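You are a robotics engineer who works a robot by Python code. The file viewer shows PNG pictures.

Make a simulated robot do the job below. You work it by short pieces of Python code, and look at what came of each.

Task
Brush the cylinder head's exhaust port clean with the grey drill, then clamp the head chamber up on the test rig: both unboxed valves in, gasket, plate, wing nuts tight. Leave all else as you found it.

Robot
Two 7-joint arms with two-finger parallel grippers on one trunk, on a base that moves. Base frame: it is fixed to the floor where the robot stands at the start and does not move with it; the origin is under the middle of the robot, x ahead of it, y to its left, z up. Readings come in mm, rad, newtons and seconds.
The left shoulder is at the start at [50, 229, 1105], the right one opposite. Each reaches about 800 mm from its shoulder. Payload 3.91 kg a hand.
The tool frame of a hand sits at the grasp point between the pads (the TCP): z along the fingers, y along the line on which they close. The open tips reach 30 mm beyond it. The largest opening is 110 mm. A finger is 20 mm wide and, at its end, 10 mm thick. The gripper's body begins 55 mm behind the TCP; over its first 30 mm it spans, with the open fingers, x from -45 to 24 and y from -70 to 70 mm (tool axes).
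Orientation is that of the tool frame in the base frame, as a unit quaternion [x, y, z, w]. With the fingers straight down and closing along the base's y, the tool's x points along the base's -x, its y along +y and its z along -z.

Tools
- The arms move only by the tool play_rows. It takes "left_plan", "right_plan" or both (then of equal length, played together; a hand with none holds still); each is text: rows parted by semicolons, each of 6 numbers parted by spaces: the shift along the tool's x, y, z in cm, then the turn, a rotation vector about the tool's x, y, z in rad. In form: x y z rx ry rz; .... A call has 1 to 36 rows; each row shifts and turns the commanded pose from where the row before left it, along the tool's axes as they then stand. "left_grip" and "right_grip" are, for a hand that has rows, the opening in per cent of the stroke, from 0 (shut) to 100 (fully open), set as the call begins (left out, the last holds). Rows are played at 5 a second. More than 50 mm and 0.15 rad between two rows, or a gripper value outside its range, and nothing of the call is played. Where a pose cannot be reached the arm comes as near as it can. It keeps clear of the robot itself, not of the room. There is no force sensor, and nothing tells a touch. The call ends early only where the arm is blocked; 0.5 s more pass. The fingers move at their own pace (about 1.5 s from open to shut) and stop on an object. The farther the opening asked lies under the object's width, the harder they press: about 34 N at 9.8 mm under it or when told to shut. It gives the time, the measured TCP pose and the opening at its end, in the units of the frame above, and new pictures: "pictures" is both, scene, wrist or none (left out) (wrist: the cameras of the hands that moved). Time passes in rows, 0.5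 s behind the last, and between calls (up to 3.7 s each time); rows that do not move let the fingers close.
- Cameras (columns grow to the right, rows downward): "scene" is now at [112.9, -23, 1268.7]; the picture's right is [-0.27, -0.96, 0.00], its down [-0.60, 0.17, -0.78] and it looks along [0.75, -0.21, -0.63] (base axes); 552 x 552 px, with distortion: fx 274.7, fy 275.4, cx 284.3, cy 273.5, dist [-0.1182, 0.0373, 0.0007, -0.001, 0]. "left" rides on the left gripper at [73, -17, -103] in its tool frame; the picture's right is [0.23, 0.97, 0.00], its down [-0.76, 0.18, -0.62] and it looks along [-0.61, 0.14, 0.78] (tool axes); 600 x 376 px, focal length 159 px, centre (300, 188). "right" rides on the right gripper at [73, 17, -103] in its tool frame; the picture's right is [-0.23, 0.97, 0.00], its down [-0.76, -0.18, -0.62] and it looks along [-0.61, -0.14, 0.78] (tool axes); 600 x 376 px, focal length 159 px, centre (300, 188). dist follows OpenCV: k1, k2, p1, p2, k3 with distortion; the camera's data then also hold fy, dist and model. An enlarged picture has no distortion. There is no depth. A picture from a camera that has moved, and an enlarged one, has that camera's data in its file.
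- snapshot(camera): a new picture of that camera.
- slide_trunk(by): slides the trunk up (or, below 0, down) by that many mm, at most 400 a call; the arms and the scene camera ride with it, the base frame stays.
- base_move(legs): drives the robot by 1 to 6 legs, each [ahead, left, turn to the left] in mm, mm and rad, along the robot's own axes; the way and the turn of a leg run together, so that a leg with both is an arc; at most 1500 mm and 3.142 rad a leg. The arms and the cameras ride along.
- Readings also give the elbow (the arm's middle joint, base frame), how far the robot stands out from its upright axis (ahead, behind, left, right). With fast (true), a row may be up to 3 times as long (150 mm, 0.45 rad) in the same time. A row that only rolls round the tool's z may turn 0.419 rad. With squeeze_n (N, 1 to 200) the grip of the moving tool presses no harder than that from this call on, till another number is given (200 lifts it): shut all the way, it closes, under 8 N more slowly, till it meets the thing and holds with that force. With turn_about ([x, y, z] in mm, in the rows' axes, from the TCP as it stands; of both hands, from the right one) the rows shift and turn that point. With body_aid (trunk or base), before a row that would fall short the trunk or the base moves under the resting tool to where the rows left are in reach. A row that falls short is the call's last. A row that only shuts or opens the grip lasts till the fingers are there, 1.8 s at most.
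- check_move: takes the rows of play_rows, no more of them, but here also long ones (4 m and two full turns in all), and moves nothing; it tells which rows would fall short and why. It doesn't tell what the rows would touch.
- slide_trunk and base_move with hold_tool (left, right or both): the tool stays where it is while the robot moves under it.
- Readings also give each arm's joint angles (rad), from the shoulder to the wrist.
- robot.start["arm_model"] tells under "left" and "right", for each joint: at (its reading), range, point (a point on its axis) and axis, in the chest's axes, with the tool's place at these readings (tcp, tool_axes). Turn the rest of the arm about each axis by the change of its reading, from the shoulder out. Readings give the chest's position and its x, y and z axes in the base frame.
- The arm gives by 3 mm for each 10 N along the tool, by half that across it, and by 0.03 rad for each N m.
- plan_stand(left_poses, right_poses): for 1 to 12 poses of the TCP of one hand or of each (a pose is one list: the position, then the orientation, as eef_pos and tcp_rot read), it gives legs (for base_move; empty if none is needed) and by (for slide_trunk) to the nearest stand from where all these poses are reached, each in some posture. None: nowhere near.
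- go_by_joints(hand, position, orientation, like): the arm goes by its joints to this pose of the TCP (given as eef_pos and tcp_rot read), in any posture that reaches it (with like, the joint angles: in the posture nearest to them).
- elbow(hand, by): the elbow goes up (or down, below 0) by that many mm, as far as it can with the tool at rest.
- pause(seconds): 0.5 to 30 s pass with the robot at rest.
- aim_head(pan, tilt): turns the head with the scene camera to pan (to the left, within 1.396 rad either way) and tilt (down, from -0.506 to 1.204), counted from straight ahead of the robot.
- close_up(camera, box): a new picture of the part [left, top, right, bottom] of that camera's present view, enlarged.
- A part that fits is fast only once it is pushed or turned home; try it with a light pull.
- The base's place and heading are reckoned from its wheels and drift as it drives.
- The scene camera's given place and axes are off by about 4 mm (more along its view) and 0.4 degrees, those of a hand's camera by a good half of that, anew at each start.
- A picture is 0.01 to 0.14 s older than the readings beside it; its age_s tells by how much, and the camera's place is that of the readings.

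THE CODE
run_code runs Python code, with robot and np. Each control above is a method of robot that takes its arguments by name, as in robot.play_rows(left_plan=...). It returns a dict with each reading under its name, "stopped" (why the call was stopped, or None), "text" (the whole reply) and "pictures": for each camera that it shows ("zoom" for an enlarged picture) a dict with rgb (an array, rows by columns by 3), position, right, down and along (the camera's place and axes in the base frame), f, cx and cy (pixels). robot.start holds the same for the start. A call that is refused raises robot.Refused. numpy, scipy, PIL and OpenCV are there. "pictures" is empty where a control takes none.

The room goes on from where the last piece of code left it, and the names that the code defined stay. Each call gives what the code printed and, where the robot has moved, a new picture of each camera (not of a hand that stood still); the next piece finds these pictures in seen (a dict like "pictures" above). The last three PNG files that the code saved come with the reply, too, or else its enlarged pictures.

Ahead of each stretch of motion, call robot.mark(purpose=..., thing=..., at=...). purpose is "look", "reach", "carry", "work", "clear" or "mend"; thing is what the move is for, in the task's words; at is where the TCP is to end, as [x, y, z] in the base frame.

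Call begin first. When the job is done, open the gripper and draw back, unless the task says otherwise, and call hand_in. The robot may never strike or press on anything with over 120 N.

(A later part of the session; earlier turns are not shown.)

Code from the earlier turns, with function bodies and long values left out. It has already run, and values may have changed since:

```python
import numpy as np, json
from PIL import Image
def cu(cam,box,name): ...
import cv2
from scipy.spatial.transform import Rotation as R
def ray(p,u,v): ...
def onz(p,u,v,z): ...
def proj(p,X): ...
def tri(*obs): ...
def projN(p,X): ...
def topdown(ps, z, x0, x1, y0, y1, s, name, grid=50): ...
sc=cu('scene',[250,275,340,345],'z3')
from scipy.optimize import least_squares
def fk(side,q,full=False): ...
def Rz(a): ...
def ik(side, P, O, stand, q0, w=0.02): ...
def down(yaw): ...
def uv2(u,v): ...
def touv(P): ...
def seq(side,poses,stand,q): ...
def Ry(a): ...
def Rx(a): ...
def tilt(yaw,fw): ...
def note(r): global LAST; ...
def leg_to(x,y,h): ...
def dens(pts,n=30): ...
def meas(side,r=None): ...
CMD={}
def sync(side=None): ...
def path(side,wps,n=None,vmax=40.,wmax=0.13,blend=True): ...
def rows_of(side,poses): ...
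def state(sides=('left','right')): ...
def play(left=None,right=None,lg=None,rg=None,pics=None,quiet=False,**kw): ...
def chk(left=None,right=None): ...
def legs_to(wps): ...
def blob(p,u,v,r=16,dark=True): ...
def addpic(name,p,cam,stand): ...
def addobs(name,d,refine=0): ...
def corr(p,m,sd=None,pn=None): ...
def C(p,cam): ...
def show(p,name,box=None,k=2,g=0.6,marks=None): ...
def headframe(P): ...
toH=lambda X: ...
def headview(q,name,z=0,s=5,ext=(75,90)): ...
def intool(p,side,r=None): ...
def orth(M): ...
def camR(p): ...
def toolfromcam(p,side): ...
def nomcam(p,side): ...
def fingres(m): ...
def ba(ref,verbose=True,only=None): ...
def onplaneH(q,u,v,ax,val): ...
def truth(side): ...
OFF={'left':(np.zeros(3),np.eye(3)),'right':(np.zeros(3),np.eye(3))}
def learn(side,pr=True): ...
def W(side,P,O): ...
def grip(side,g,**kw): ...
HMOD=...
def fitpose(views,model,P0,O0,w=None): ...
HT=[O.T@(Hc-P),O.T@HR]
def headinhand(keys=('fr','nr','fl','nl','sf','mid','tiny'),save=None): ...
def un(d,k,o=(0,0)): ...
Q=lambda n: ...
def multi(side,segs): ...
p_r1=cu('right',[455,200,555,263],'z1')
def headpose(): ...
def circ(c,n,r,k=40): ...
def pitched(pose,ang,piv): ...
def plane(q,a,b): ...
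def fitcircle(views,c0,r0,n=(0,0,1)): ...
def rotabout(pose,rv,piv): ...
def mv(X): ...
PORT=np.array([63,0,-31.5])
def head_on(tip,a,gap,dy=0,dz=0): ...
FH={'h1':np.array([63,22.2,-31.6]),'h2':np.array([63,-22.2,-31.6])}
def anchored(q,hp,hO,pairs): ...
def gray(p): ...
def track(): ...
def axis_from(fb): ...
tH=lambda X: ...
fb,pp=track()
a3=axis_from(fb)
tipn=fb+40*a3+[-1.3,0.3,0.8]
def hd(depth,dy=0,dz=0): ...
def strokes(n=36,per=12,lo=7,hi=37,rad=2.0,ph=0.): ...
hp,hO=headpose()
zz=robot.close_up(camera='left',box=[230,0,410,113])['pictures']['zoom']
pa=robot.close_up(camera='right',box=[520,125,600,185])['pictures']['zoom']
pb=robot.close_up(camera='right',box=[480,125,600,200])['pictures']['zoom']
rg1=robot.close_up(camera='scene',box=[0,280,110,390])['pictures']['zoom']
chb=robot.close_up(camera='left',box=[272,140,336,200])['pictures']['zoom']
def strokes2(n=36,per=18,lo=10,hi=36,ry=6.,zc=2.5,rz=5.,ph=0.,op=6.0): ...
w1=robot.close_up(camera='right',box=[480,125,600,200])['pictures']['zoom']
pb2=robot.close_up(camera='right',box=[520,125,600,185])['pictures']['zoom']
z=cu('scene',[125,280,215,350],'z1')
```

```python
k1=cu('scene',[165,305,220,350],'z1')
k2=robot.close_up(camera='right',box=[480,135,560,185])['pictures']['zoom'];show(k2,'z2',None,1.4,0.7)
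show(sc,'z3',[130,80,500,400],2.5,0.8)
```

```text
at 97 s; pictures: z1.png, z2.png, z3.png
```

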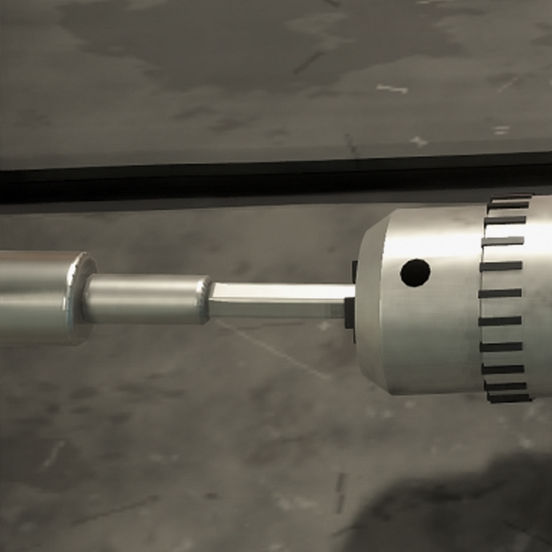

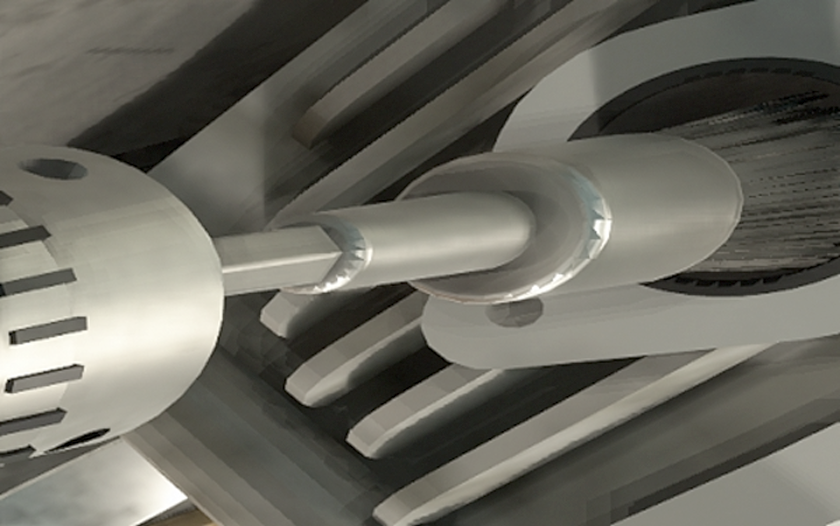

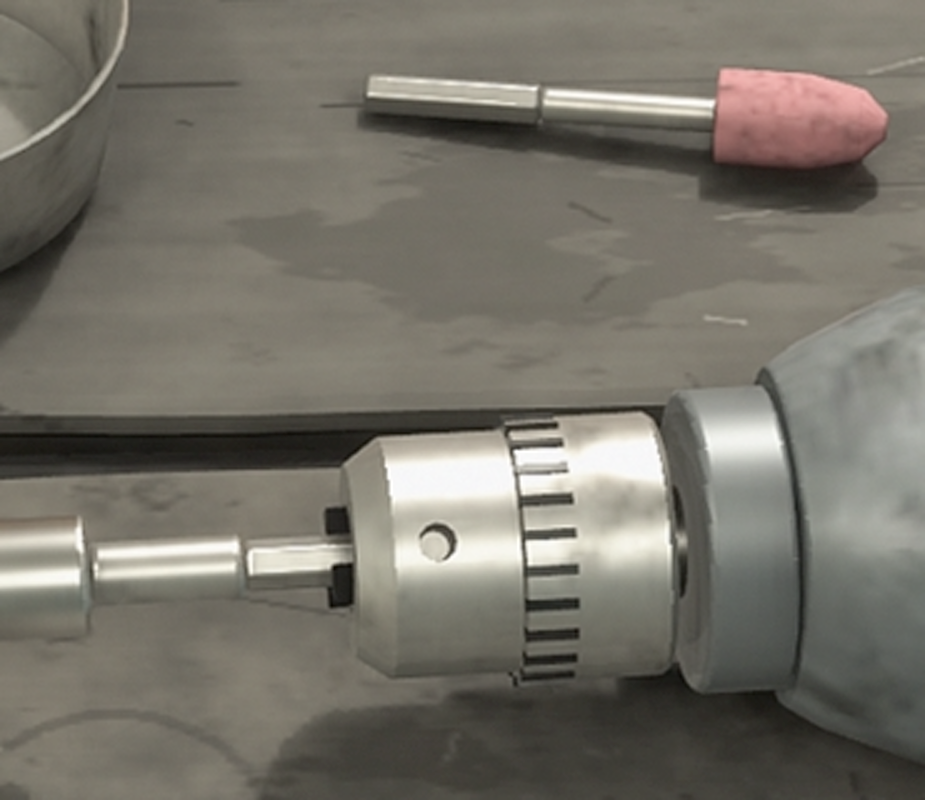

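```python
learn('left')
robot.mark(purpose='mend',thing='brush of the grey drill',at=list(hd(50)[0]))
r=play(left=path('left',[hd(50,0,-0.5)],n=11))
state(['right'])
hp,hO=headpose();print('depth',(tipn-hp-hO@PORT)@a3)
k1=cu('scene',[165,295,235,355],'z1')
k2=robot.close_up(camera='right',box=[460,125,560,188])['pictures']['zoom'];show(k2,'z2',None,1.2,0.7)
z=cu('left',[240,30,400,200],'z3');headinhand()
```

```text
left true [500.29 -96.64 904.47] cmd-true [-0.84 -0.67 -0.91] [ 0.001 -0.004 -0.002]
left pos [ 489.1 -147.4  897.3] dP [ 1.1  1.4 -0.1] dR [0.014 0.004 0.001] w 92.0 q [ 1.36  1.01 -1.4   2.17 -1.7   1.72 -0.35]
right pos [ 378.  -439.8  840.3] dP [-0.2 -1.8 -0.8] dR [-0.018  0.002 -0.003] w 57.5 q [ 1.37  0.74 -1.74  2.35  0.92 -1.23  1.52]
depth 47.40164435876282
head in tool [-0.56 -0.03 13.9 ] [-0.002  0.015  0.   ] rms 0.09
at 103 s; pictures: scene, left, z1.png, z2.png, z3.png
```

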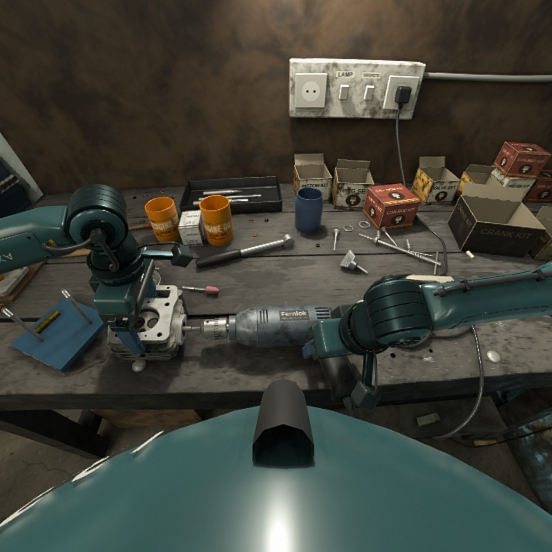

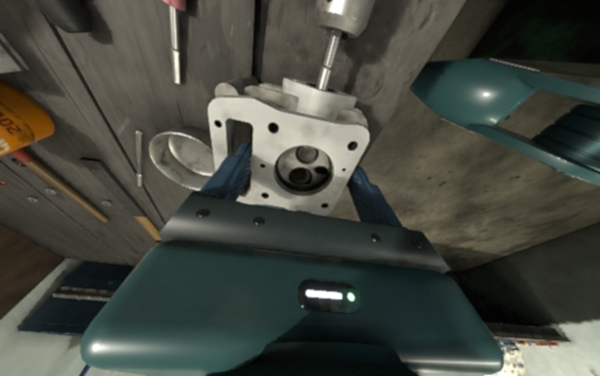

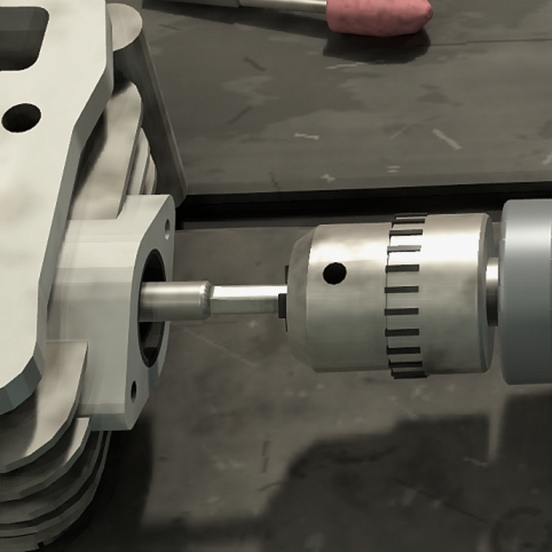

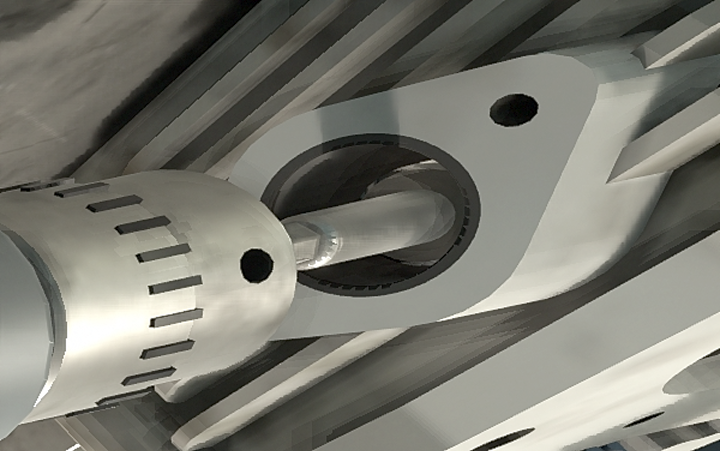

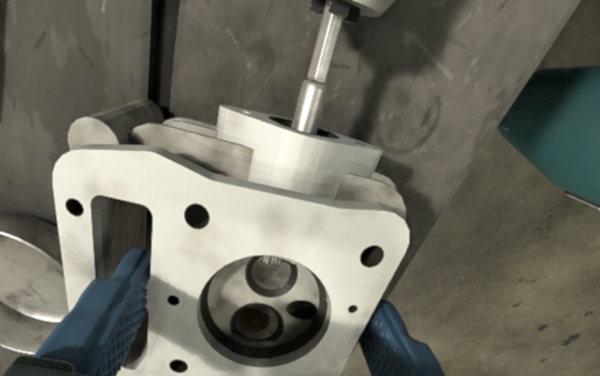

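```python
def defl():
    P,O=truth('left');Pc,Oc=CMD['left'];return (P-Pc).round(1),R.from_matrix(O@Oc.T).as_rotvec().round(3)
P,O=CMD['left'];ims=[]
robot.mark(purpose='mend',thing='brush of the grey drill',at=list(P-18*a3))
for dd in (10,17):
    r=play(left=path('left',[(P-dd*a3,O)],n=3));state(['right']);print(defl())
    ims.append(robot.close_up(camera='scene',box=[165,295,235,355])['pictures']['zoom']['rgb'][180:440])
    if abs(defl()[1][0])>0.028: break
Image.fromarray(np.concatenate(ims,0)).save('z1.png')
k2=robot.close_up(camera='right',box=[460,125,560,188])['pictures']['zoom'];show(k2,'z2',None,1.2,0.7)
z=cu('left',[240,30,400,200],'z3');headinhand()
```

```text
left pos [ 489.5 -154.   896.9] dP [3.4 4.6 0.2] dR [0.022 0.    0.007] w 92.0 q [ 1.36  0.98 -1.4   2.16 -1.71  1.74 -0.32]
right pos [ 378.5 -443.6  840.3] dP [ 0.3 -5.6 -0.8] dR [-0.025  0.001 -0.007] w 57.6 q [ 1.38  0.74 -1.74  2.35  0.92 -1.23  1.52]
(array([ 2.3,  4. , -1.1]), array([0.022, 0.001, 0.006]))
left pos [ 488.1 -159.2  896. ] dP [ 3.3  6.2 -0.2] dR [ 0.031 -0.008  0.009] w 92.0 q [ 1.36  0.95 -1.4   2.16 -1.71  1.75 -0.29]
right pos [ 378.8 -444.3  839.1] dP [ 0.6 -6.3 -2. ] dR [-0.029  0.004 -0.009] w 57.6 q [ 1.37  0.75 -1.74  2.35  0.92 -1.23  1.52]
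(array([4. , 6.9, 0.5]), array([ 0.032, -0.006,  0.008]))
head in tool [-2.56 -0.14 13.64] [-0.024  0.004 -0.001] rms 1.17
at 107 s; pictures: scene, right, left, z1.png, z2.png, z3.png
```

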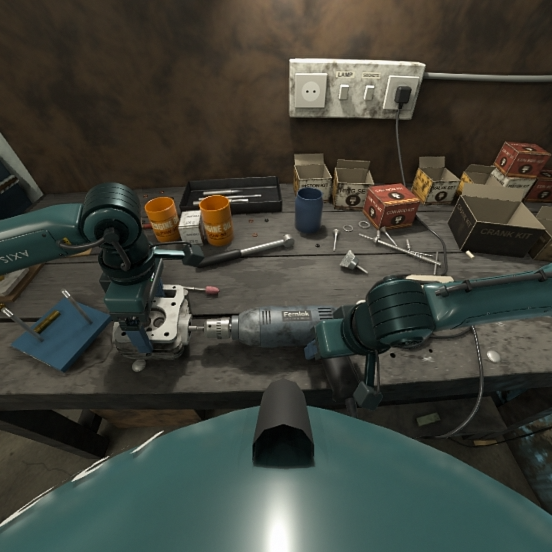

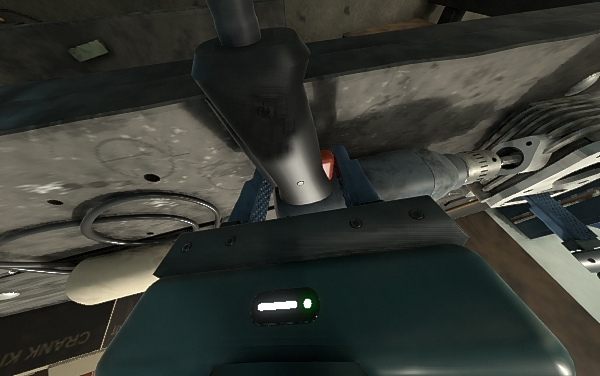

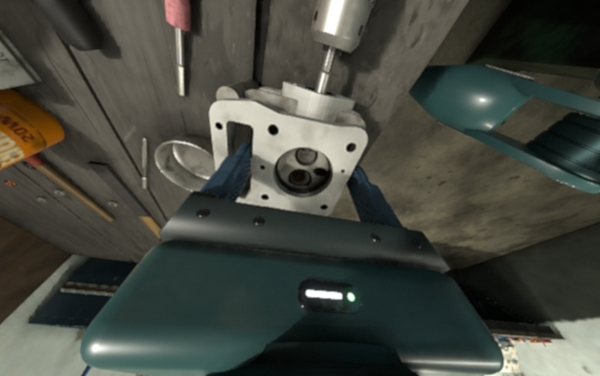

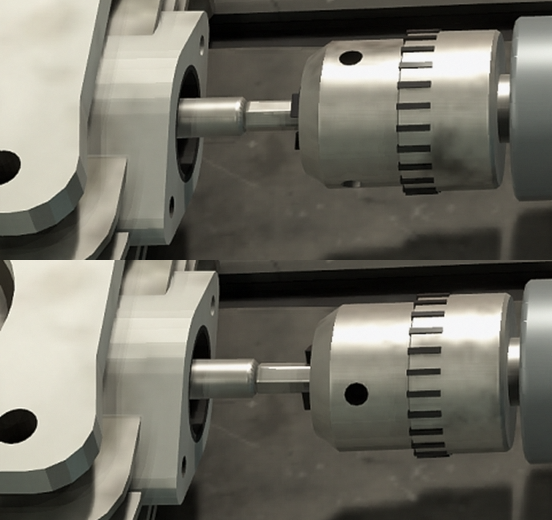

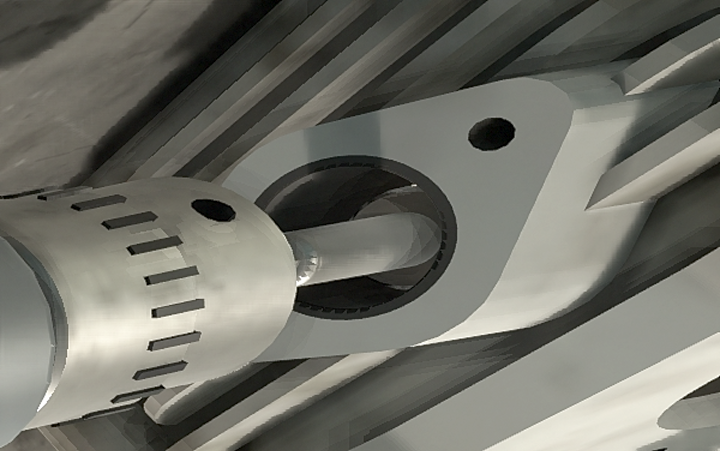

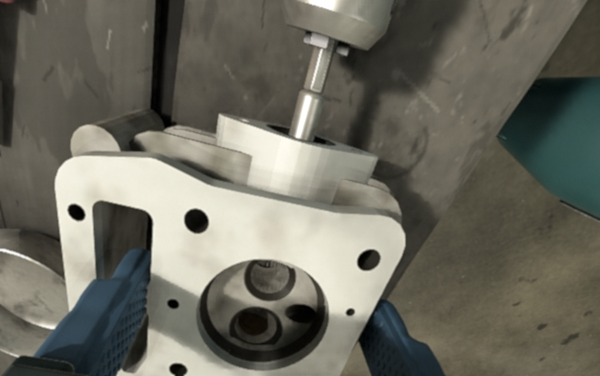

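```python
q=C(nomcam(z,'left'),'left')
d={k:np.array(blob(z,*uv,14)[:2]) for k,uv in dict(sf=(77,212),fl=(196,220),fr=(368,259),mid=(173,304),tiny=(350,312)).items()}
P_,O_,e=fitpose([(q,d)],HMOD,*HT);HT[:]=[P_,O_];print(e);headinhand()
OFF['left']=(np.array([-0.3,-0.3,0.]),R.from_rotvec([0,-.002,-.002]).as_matrix())
def hdp(depth,dy=0,dz=0,pitch=0.):
    P,O,Ph,Oh=head_on(tipn,a3,-depth,dy,dz+1.0);m=Ph+Oh@PORT
    return W('left',*rotabout((P,O),Oh[:,1]*pitch,m))
hp,hO=headpose();print('now',hp+hO@PORT,hO[:,0])
for dep,pi in [(0,0.1),(-22,0.1)]:
    P,O=hdp(dep,0,0,pi);print([(P+O@(HT[0]+HT[1]@np.array(c))).round() for c in [(-52,80,-78.5),(-63,0,-78.5),(63,0,-78.5)]])
robot.mark(purpose='look',thing="cylinder head's exhaust port",at=list(hdp(-22,0,0,0.1)[0]))
r=play(left=multi('left',[([hd(42,0,-1)],dict(n=4)),([hd(14,0,-1),hdp(0,0,-1,0.1),hdp(-22,0,0,0.12)],dict(n=10))]));state(['right'])
pb3=robot.close_up(camera='right',box=[520,125,600,185])['pictures']['zoom'];show(pb3,'z2',None,1.4,0.6)
z=cu('scene',[125,280,215,350],'z1');z=cu('left',[240,0,400,170],'z3');headinhand()
```

```text
0.08589609783261028
head in tool [-2.64 -0.05 14.46] [-0.003 -0.013  0.001] rms 0.11
now [ 478.551 -214.206  843.578] [-0.185 -0.974 -0.129]
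[array([589., -54., 826.]), array([512., -28., 827.]), array([ 488., -150.,  806.])]
[array([593., -32., 827.]), array([517.,  -6., 829.]), array([ 493., -128.,  808.])]
left pos [501.8 -85.9 909.1] dP [ 1.1 -0.2 -1.5] dR [-0.004  0.001 -0.002] w 92.0 q [ 1.37  1.17 -1.37  2.18 -1.71  1.78 -0.5 ]
right pos [ 378.5 -438.   839.1] dP [ 0.3 -0.  -2. ] dR [-0.021  0.004  0.003] w 57.6 q [ 1.38  0.74 -1.74  2.34  0.92 -1.23  1.52]
head in tool [-2.64 -0.04 14.49] [-0.003 -0.015  0.   ] rms 0.07
at 113 s; pictures: scene, right, left, z2.png, z1.png, z3.png
```

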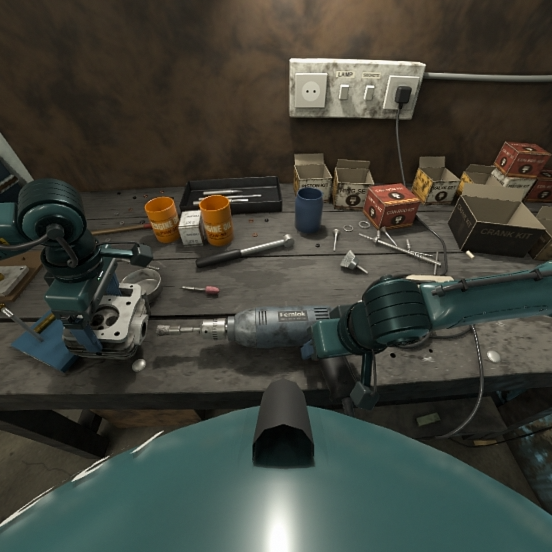

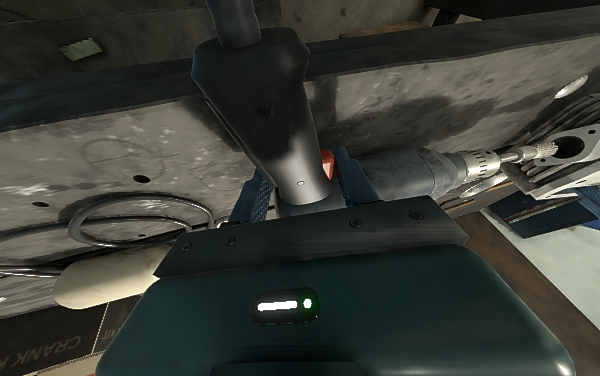

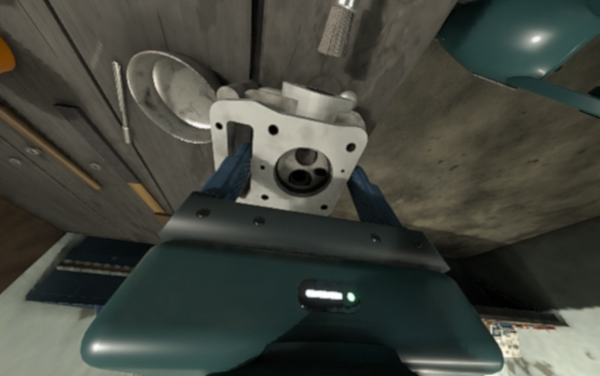

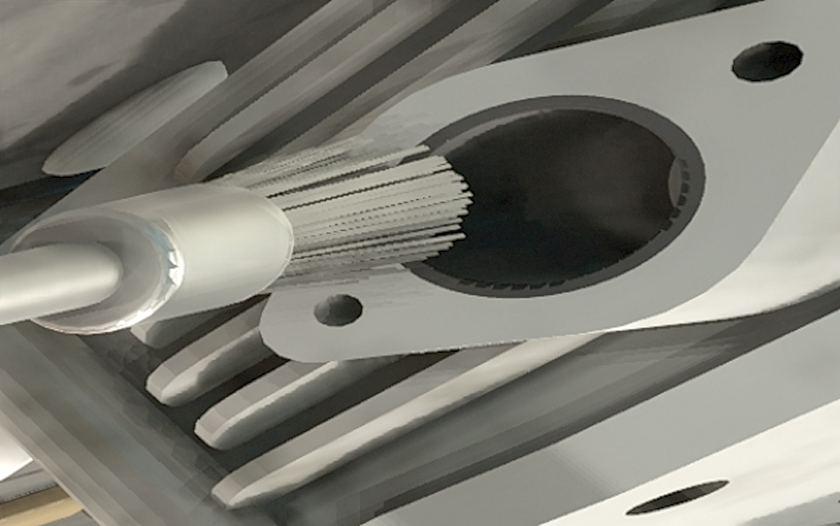

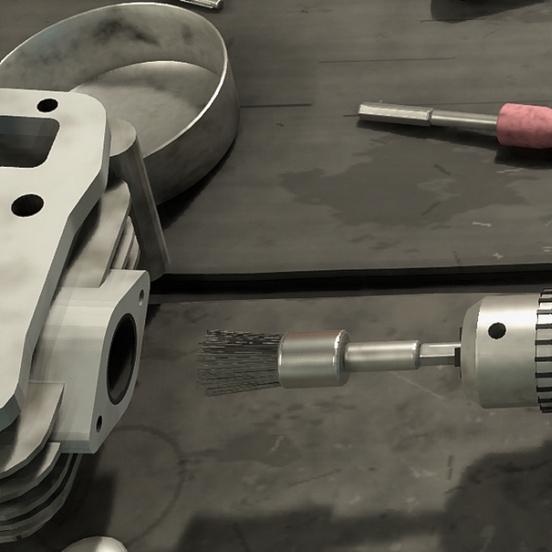

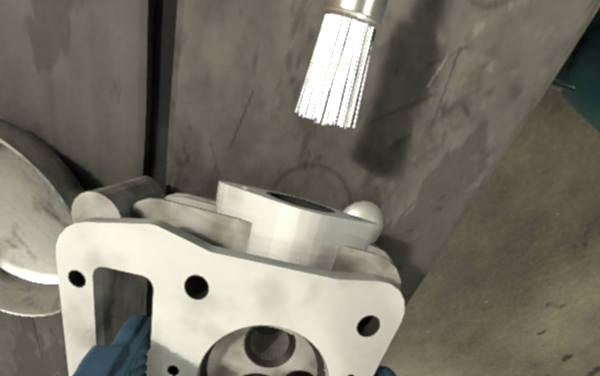

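```python
def enh(p,box,k,gain=4):
    im=p['rgb'][box[1]:box[3],box[0]:box[2]].astype(np.float32);im=cv2.GaussianBlur(im,(0,0),1.0)
    im=np.clip(im*gain,0,255).astype(np.uint8);return cv2.resize(im,(500,360),interpolation=cv2.INTER_CUBIC)
pb4=robot.close_up(camera='right',box=[535,128,595,166])['pictures']['zoom']
o=np.concatenate([np.concatenate([enh(p_r1,[130,85,360,265],1),enh(pp['r'],[290,85,495,225],1)],1),np.concatenate([enh(pa,[230,75,490,255],1),enh(pb3,[260,50,520,230],1)],1)],0)
Image.fromarray(o).save('z1.png');show(pb4,'z2',None,1.5,0.45)
s6=robot.close_up(camera='scene',box=[132,313,162,343])['pictures']['zoom'];show(s6,'z3',None,1,0.5)
```

```text
at 116 s; pictures: z1.png, z2.png, z3.png
```

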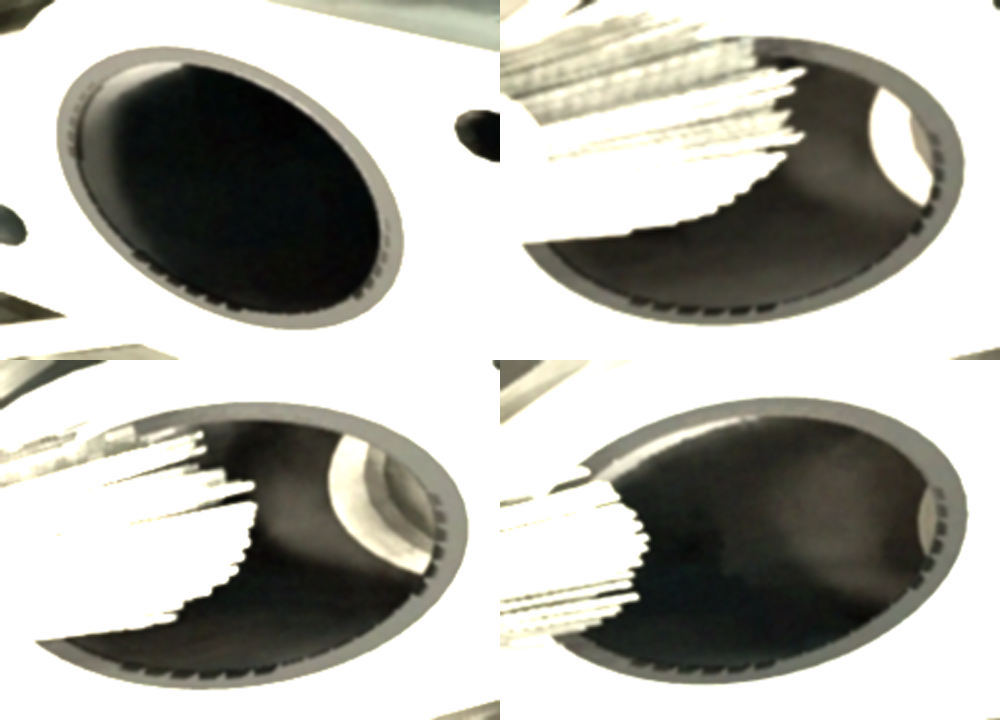

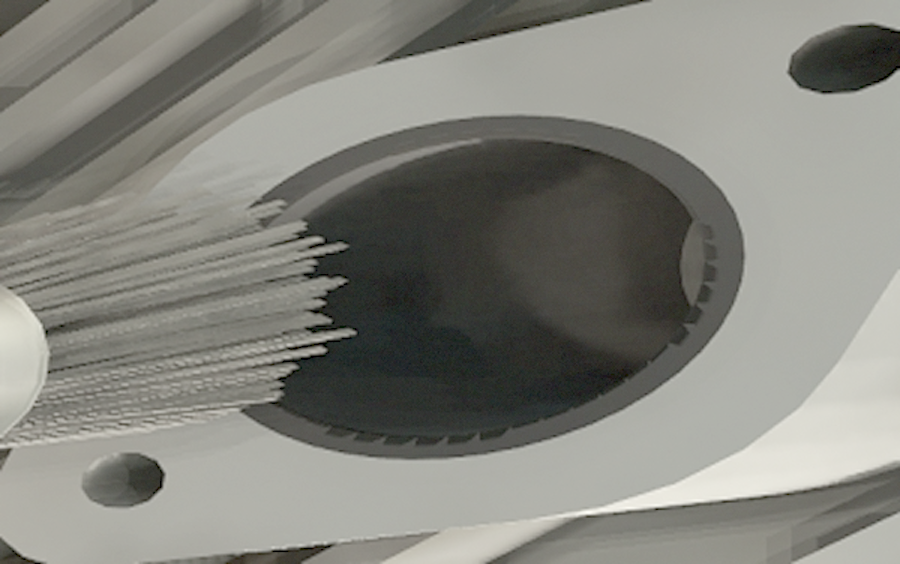

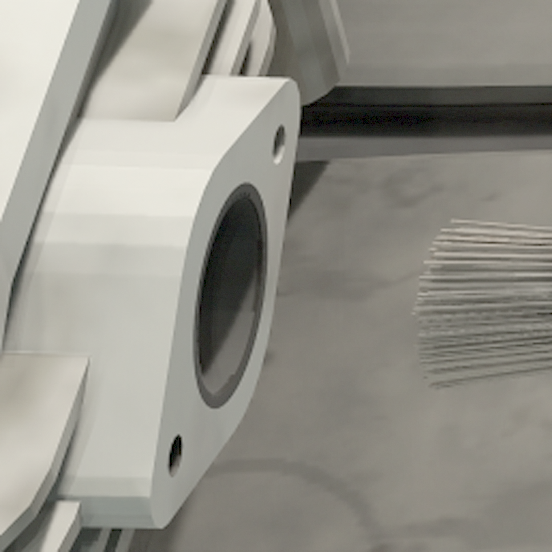

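```python
ims=[]
for i in range(12):
    rr=robot.close_up(camera='scene',box=[155,305,235,350]);p=rr['pictures']['zoom'];ims.append(p['rgb'][190:370,10:550]);print(rr.get('clock'),p['age_s'],end=' | ')
print(rr.keys())
Image.fromarray(np.concatenate([np.concatenate(ims[i*6:(i+1)*6],0) for i in range(2)],1)).save('z1.png')
tg=robot.close_up(camera='right',box=[280,130,380,210])['pictures']['zoom'];show(tg,'z2',None,1.6,0.55)
```

```text
None 0.033 | None 0.029 | None 0.048 | None 0.034 | None 0.03 | None 0.04 | None 0.026 | None 0.022 | None 0.041 | None 0.027 | None 0.047 | None 0.023 | dict_keys(['stopped', 'text', '6.58 times; it has an f, cx and cy of its own', 'pictures'])
at 120 s; pictures: z1.png, z2.png
```

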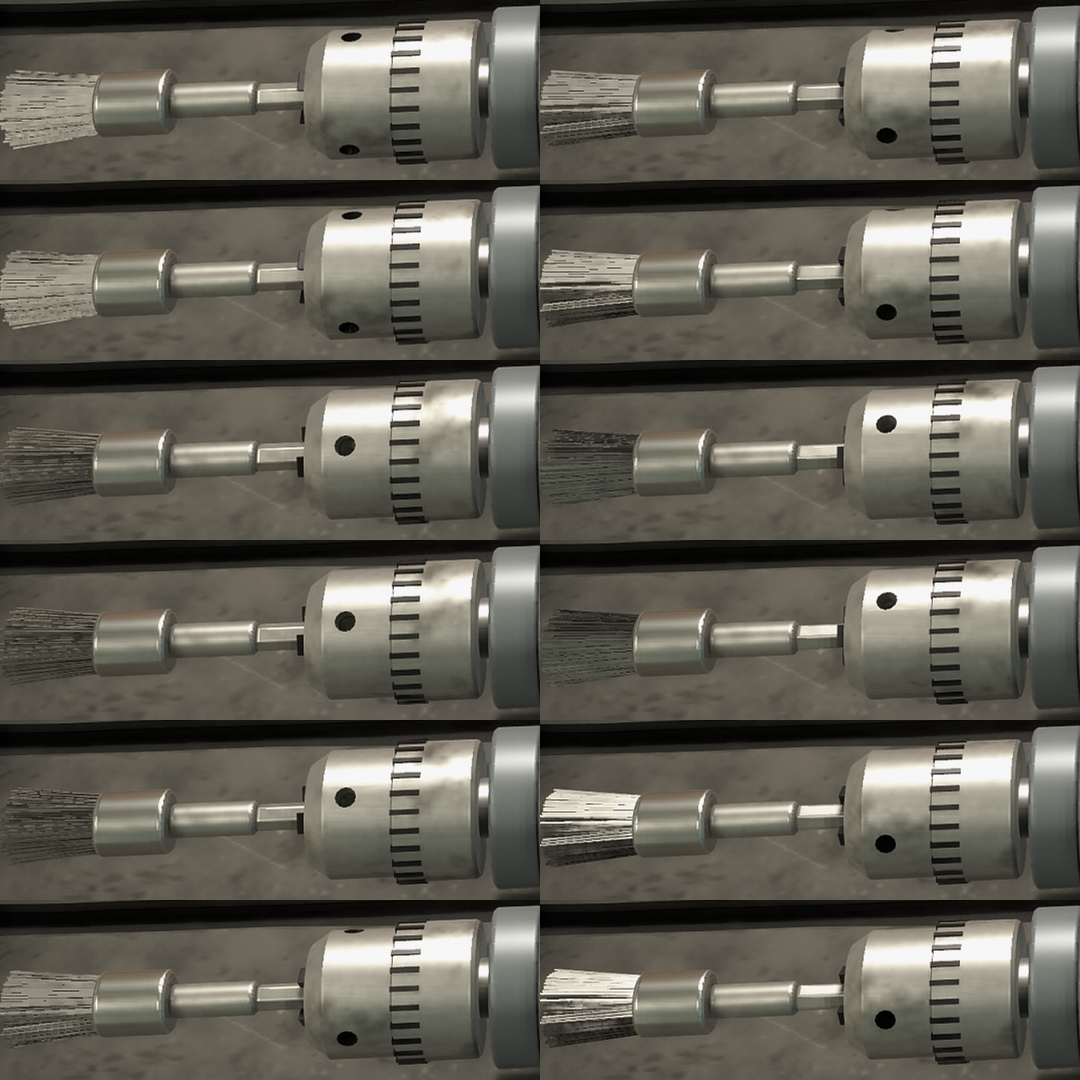

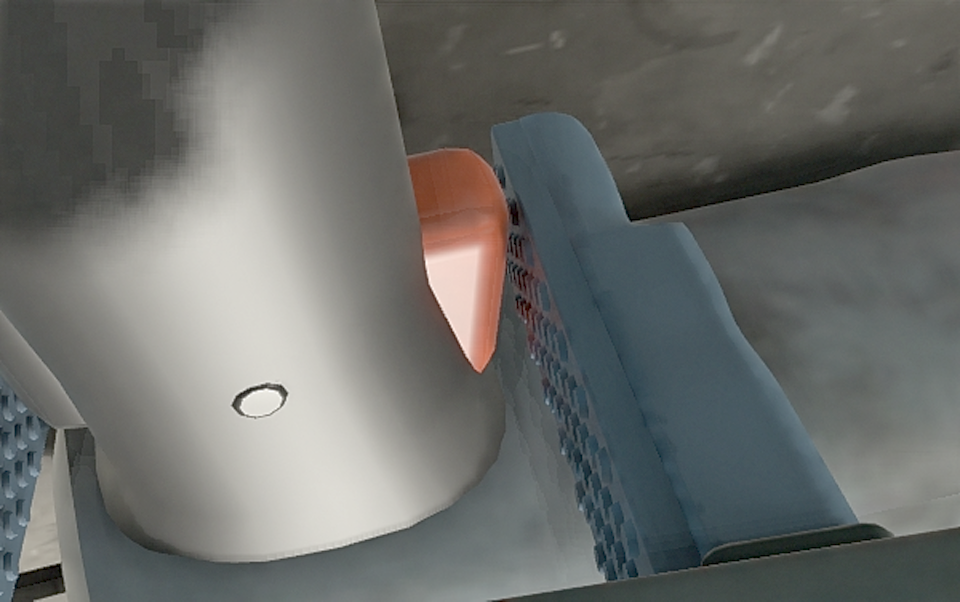

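```python
hp,hO=headpose()
def brush_in_head(show_=True):
    """ferrule position from scene + right templates, anchored on the flange holes"""
    hp,hO=headpose();o=[];qq={}
    for k,(p0,uv,tb,cam,box,holes) in TR2.items():
        p=robot.close_up(camera=cam,box=box)['pictures']['zoom'];q=C(p,cam)
        d=[]
        for h in holes:
            w=proj(q,hp+hO@FH[h])+ANC[k];b=blob(p,*w,22 if k=='r' else 10);d.append(np.array(b[:2])-proj(q,hp+hO@FH[h]))
        d=np.mean(d,0);q['cx']+=d[0];q['cy']+=d[1]
        m=cv2.matchTemplate(gray(p),gray(p0)[tb[1]:tb[3],tb[0]:tb[2]],cv2.TM_CCOEFF_NORMED);_,sc_,_,loc=cv2.minMaxLoc(m)
        w=(uv[0]+loc[0]-tb[0],uv[1]+loc[1]-tb[1]);o.append((q,*w));qq[k]=q;print(k,round(sc_,2),w,'anchor',d.round(1),end='; ')
    X,e=tri(*o);print(X.round(1),e);return X,qq
ANC=dict(s=np.array([-3.4,3.]),r=np.array([0.,-4.]))
pr_=robot.close_up(camera='right',box=[480,125,600,200])['pictures']['zoom']
ps_=robot.close_up(camera='scene',box=[125,280,215,350])['pictures']['zoom']
pl_=robot.close_up(camera='left',box=[240,0,400,100])['pictures']['zoom']
show(C(pr_,'right'),'z1',None,1.5,0.7,[hp+hO@FH['h1'],hp+hO@FH['h2'],fb]);show(C(ps_,'scene'),'z2',None,1.5,0.9,[hp+hO@FH['h1'],hp+hO@FH['h2'],fb]);show(pl_,'z3',None,1.5,1)
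```

```text
at 123 s; pictures: z1.png, z2.png, z3.png
```

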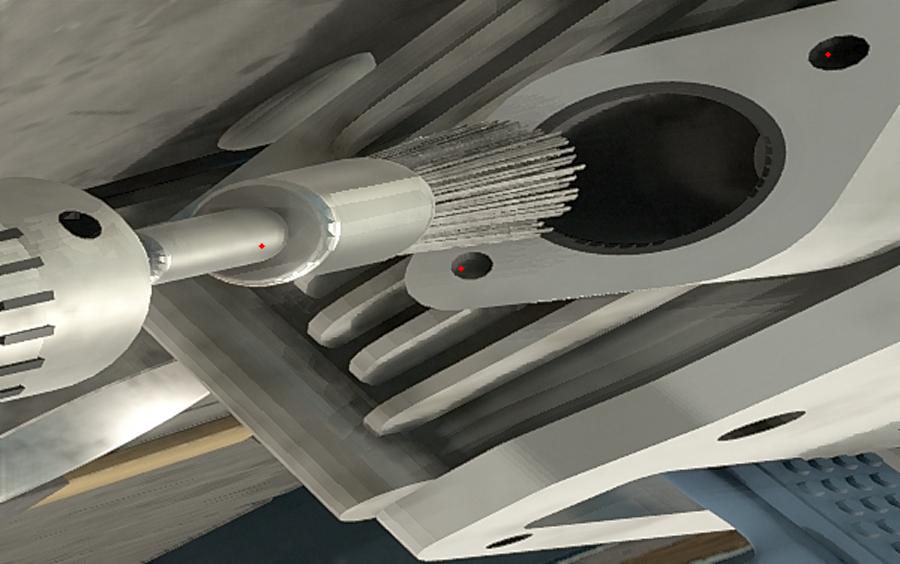

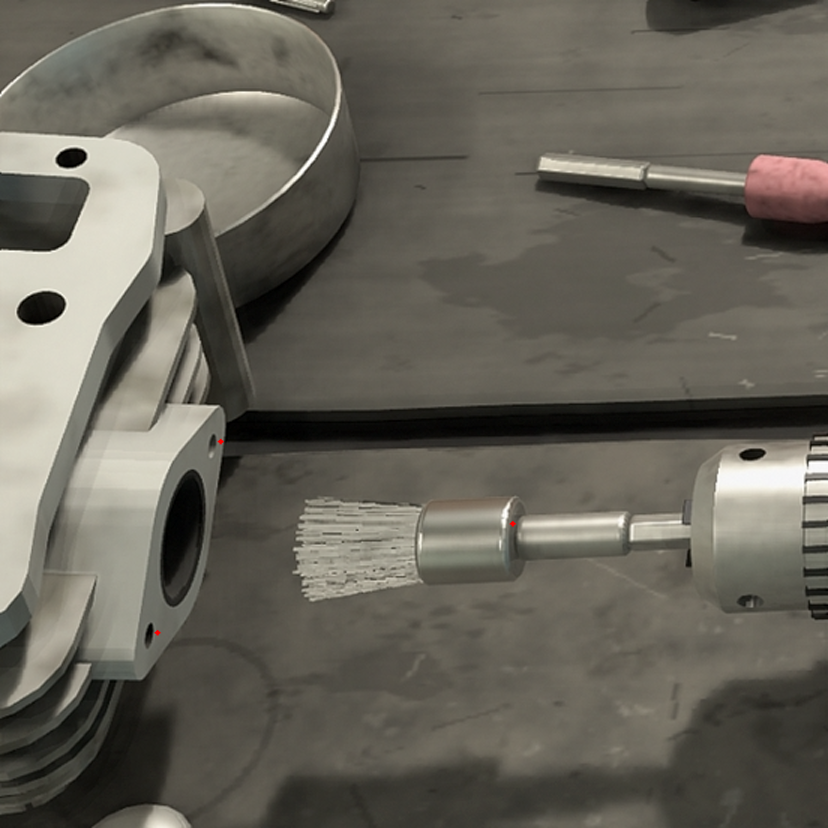

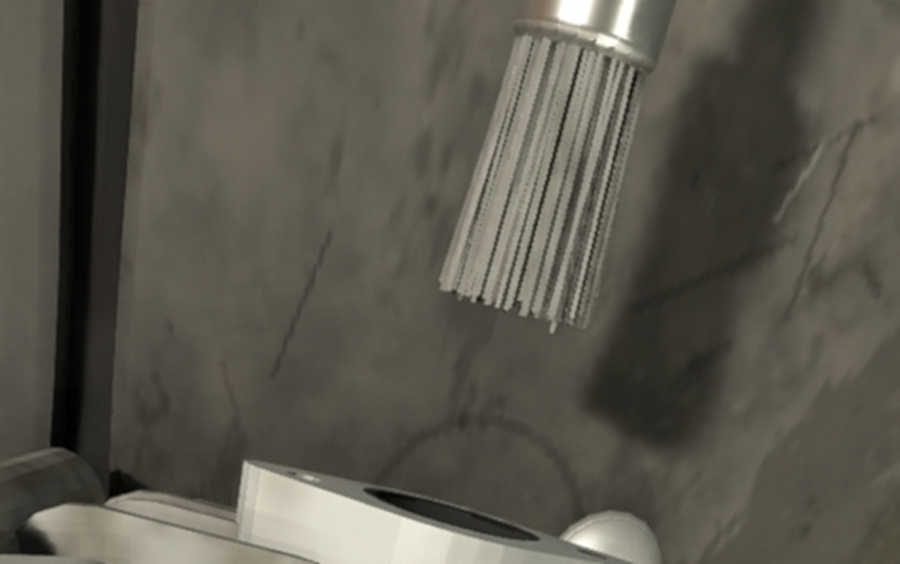

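```python
U=lambda u,v,k=1.5:((u+.5)/k-.5,(v+.5)/k-.5)
qs=anchored(C(ps_,'scene'),hp,hO,[(FH['h1'],U(213,441)),(FH['h2'],U(149,634))])
qr=anchored(C(pr_,'right'),hp,hO,[(FH['h1'],U(472,265)),(FH['h2'],U(838,52))]);ql=C(pl_,'left')
ff,e=tri((qs,*U(425,542)),(qr,*U(375,206)),(ql,*U(584,47)));print(ff,e)
fb,e=tri((qs,*U(514,538)),(qr,*U(270,234)));print(fb,e)
tp,e=tri((qs,*U(307,549)),(ql,*U(515,308)));print(tp,e)
a3=axis_from(ff);tipn=ff+22.5*a3;print(tipn,a3)
TR2=dict(s=(ps_,U(514,538),[275,325,425,395],'scene',[125,280,215,350],['h1','h2']),r=(pr_,U(270,234),[95,100,290,195],'right',[480,125,600,200],['h2']))
learn('left')
robot.mark(purpose='work',thing="cylinder head's exhaust port",at=list(hdp(35)[0]))
r=play(left=multi('left',[([hdp(-5,0,-0.5,0.1),hdp(12,0,-0.5,0.02),hdp(33,0,-0.5)],dict(n=10))]),quiet=True)
state(['left','right'])
pl=[hdp(35+3*np.sin(i*2*np.pi/10),-6*min(1,i/4),5*min(1,i/4)) for i in range(1,36)]
r=play(left=pl);state(['right'])
z=cu('scene',[150,285,230,350],'z1');z=robot.close_up(camera='right',box=[470,125,570,188])['pictures']['zoom'];show(z,'z2',None,1.4,0.6);z=cu('left',[240,0,400,170],'z3')
```

```text
anchor [-5.1  0.6]
anchor [ 7.2 -1.7]
[ 481.641 -180.579  847.787] [0.4, 0.6, 0.7]
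[ 477.928 -198.107  847.422] [0.4, 0.4]
[ 486.041 -157.915  847.676] [0.1, 0.1]
[ 485.765 -158.503  849.175] [0.183 0.981 0.062]
left true [501.75 -85.64 910.03] cmd-true [-1.02 -0.04  0.56] [ 0.003 -0.002  0.002]
left pos [ 490.2 -132.4  897.1] dP [ 1.   1.9 -0.8] dR [ 0.007  0.002 -0.004] w 92.0 q [ 1.31  1.08 -1.36  2.18 -1.71  1.68 -0.4 ]
right pos [ 378.5 -438.   839.1] dP [ 0.3 -0.  -2. ] dR [-0.021  0.006  0.003] w 57.5 q [ 1.36  0.73 -1.75  2.33  0.91 -1.22  1.52]
left pos [ 483.9 -134.9  902.1] dP [ 1.   0.6 -1.1] dR [-0.001  0.003 -0.005] w 92.0 q [ 1.31  1.08 -1.34  2.21 -1.69  1.69 -0.38]
right pos [ 378.1 -437.6  839.4] dP [-0.1  0.4 -1.7] dR [-0.015  0.007  0.008] w 57.5 q [ 1.36  0.74 -1.75  2.34  0.91 -1.22  1.51]
at 136 s; pictures: scene, left, z1.png, z2.png, z3.png
```

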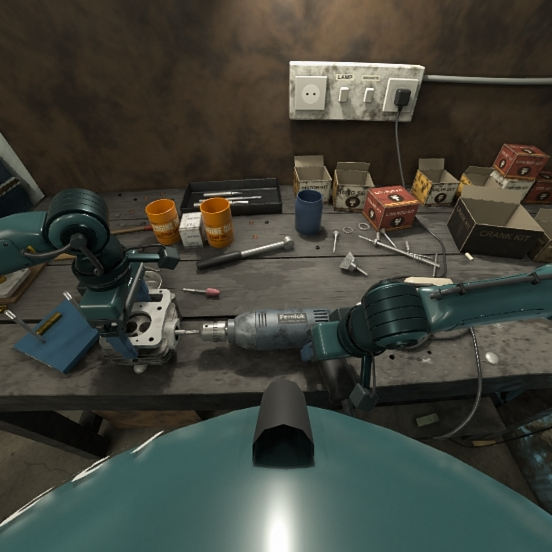

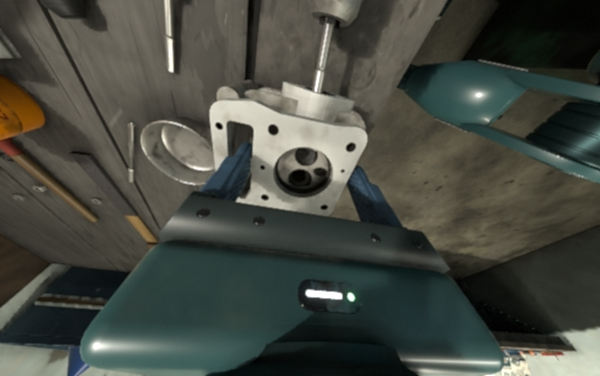

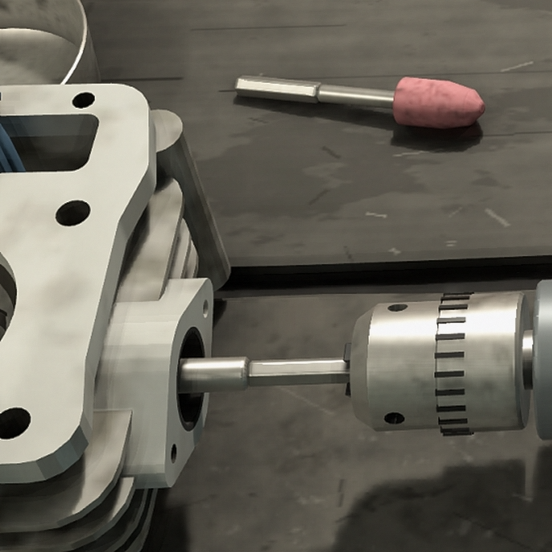

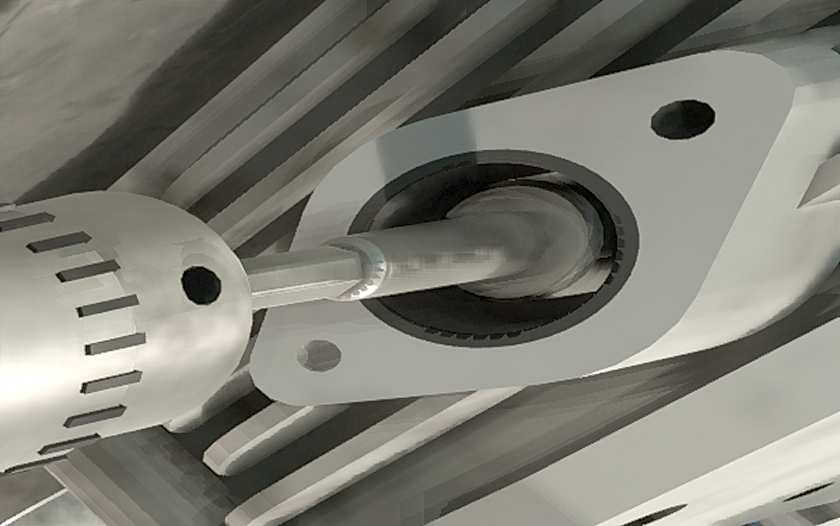

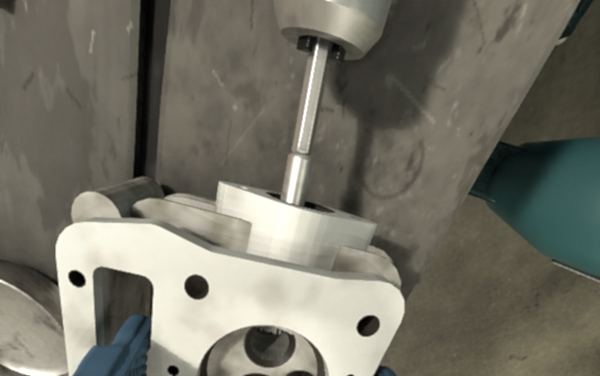

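```python
robot.mark(purpose='mend',thing='brush of the grey drill',at=list(hdp(53)[0]))
r=play(left=path('left',[hdp(37,0,0.5),hdp(53,0,1.5)],n=7));state(['right']);print(defl())
k1=cu('scene',[165,295,235,355],'z1')
r=play(left=path('left',[hdp(40,0,0.5)],n=3),quiet=True)
def wall_depth(p,h1,h2,edge,Oh,P0):
    q=p
    s=least_squares(lambda x:np.r_[proj(q,x+Oh@FH['h1'])-h1,proj(q,x+Oh@FH['h2'])-h2],P0)
    out=[]
    for uv in edge:
        o,d=ray(q,*uv);o=Oh.T@(o-s.x)-PORT;d=Oh.T@d
        a=d[1]**2+d[2]**2;b=2*(o[1]*d[1]+o[2]*d[2]);c=o[1]**2+o[2]**2-11.5**2
        t=(-b+np.sqrt(b*b-4*a*c))/2/a;out.append((o+t*d).round(1))
    return out
def Ohead(a,pitch=0):
    _,_,Ph,Oh=head_on(tipn,np.array(a)/np.linalg.norm(a),5);return R.from_rotvec(Oh[:,1]*pitch).as_matrix()@Oh,Ph
print('t61',wall_depth(pp['r'],(274,217),(513,83),[(442,135),(452,157)],*Ohead([0.204,0.978,0.08])))
print('t81',wall_depth(C(pa,'right'),U(283,347,1.4),U(717,99,1.4),[U(562,185,1.4),U(590,235,1.4)],*Ohead([0.19,0.978,0.06])))
print('t123',wall_depth(C(pr_,'right'),U(472,265),U(838,52),[U(754,158)],*Ohead([0.191,0.979,0.067],0.12)))
qq=C(k1,'scene');print('stone hex',np.linalg.norm(onz(C(ps_,'scene'),*U(540,166),803)-onz(C(ps_,'scene'),*U(646,175),803)))
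```

```text
left pos [ 487.3 -151.5  897.5] dP [ 1.8  2.5 -1.1] dR [ 0.007 -0.001 -0.001] w 92.0 q [ 1.3   1.02 -1.35  2.17 -1.71  1.7  -0.34]
right pos [ 378.7 -440.1  840.8] dP [ 0.5 -2.1 -0.3] dR [-0.013  0.007  0.006] w 57.5 q [ 1.36  0.74 -1.75  2.34  0.91 -1.21  1.51]
(array([ 2.4,  3.1, -0.4]), array([ 0.009, -0.   ,  0.002]))
t61 [array([-38.3,   8.8,  -7.3]), array([-38.2,  11.3,  -1.9])]
t81 [array([-34.7,   7.6,  -8.7]), array([-36.3,  11.3,  -1.9])]
t123 [array([-37.8,   9.2,  -6.8])]
stone hex 28.136393732382352
at 139 s; pictures: scene, left, z1.png
```

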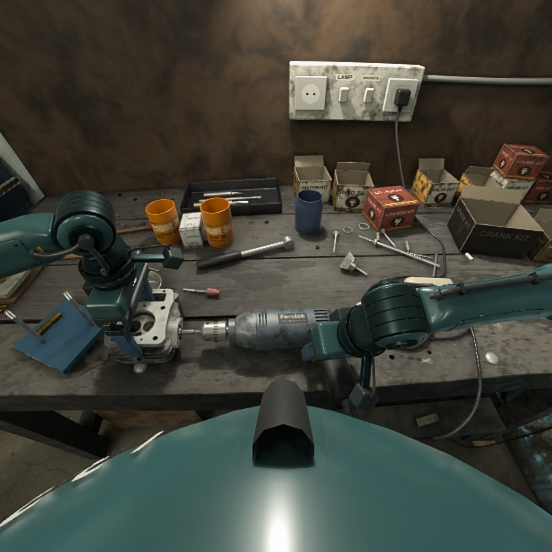

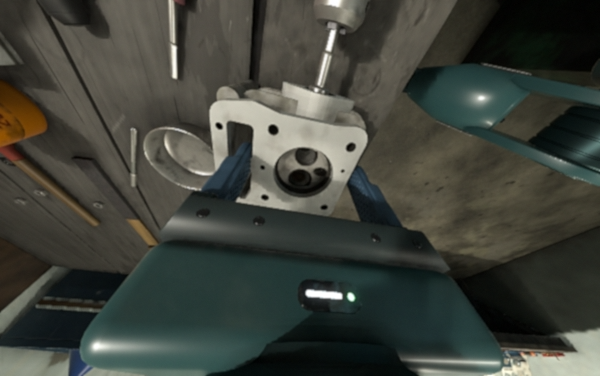

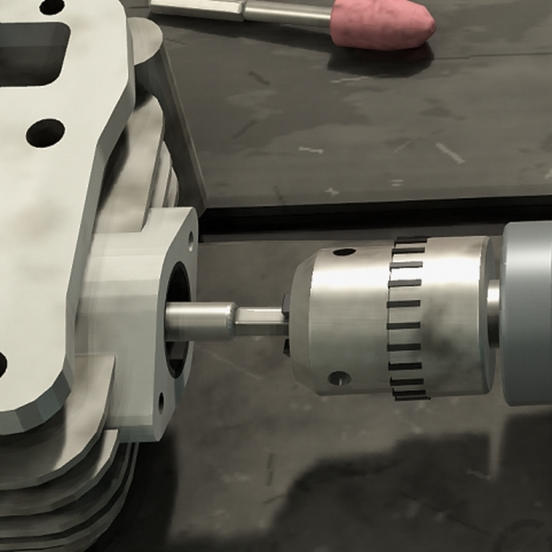

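```python
hp,hO=headpose()
pr_=robot.close_up(camera='right',box=[480,130,560,180])['pictures']['zoom']
ps_=robot.close_up(camera='scene',box=[160,300,220,355])['pictures']['zoom']
pl_=robot.close_up(camera='left',box=[270,20,380,110])['pictures']['zoom']
ax=[hp+hO@(PORT+[d,0,0]) for d in range(-10,40,4)]
for p,c,n in [(pr_,'right','z1'),(ps_,'scene','z2'),(pl_,'left','z3')]:
    show(C(p,c),n,None,1.5,0.8,[hp+hO@FH['h1'],hp+hO@FH['h2'],np.array(ax)])
state(['left','right'])
```

```text
left pos [ 488.6 -139.8  897.1] dP [ 0.7  1.4 -1.3] dR [-0.001  0.003 -0.002] w 92.0 q [ 1.3   1.06 -1.34  2.18 -1.71  1.68 -0.39]
right pos [ 378.9 -439.3  840.3] dP [ 0.7 -1.3 -0.8] dR [-0.018  0.006  0.001] w 57.5 q [ 1.36  0.74 -1.75  2.34  0.9  -1.22  1.52]
at 142 s; pictures: z1.png, z2.png, z3.png
```

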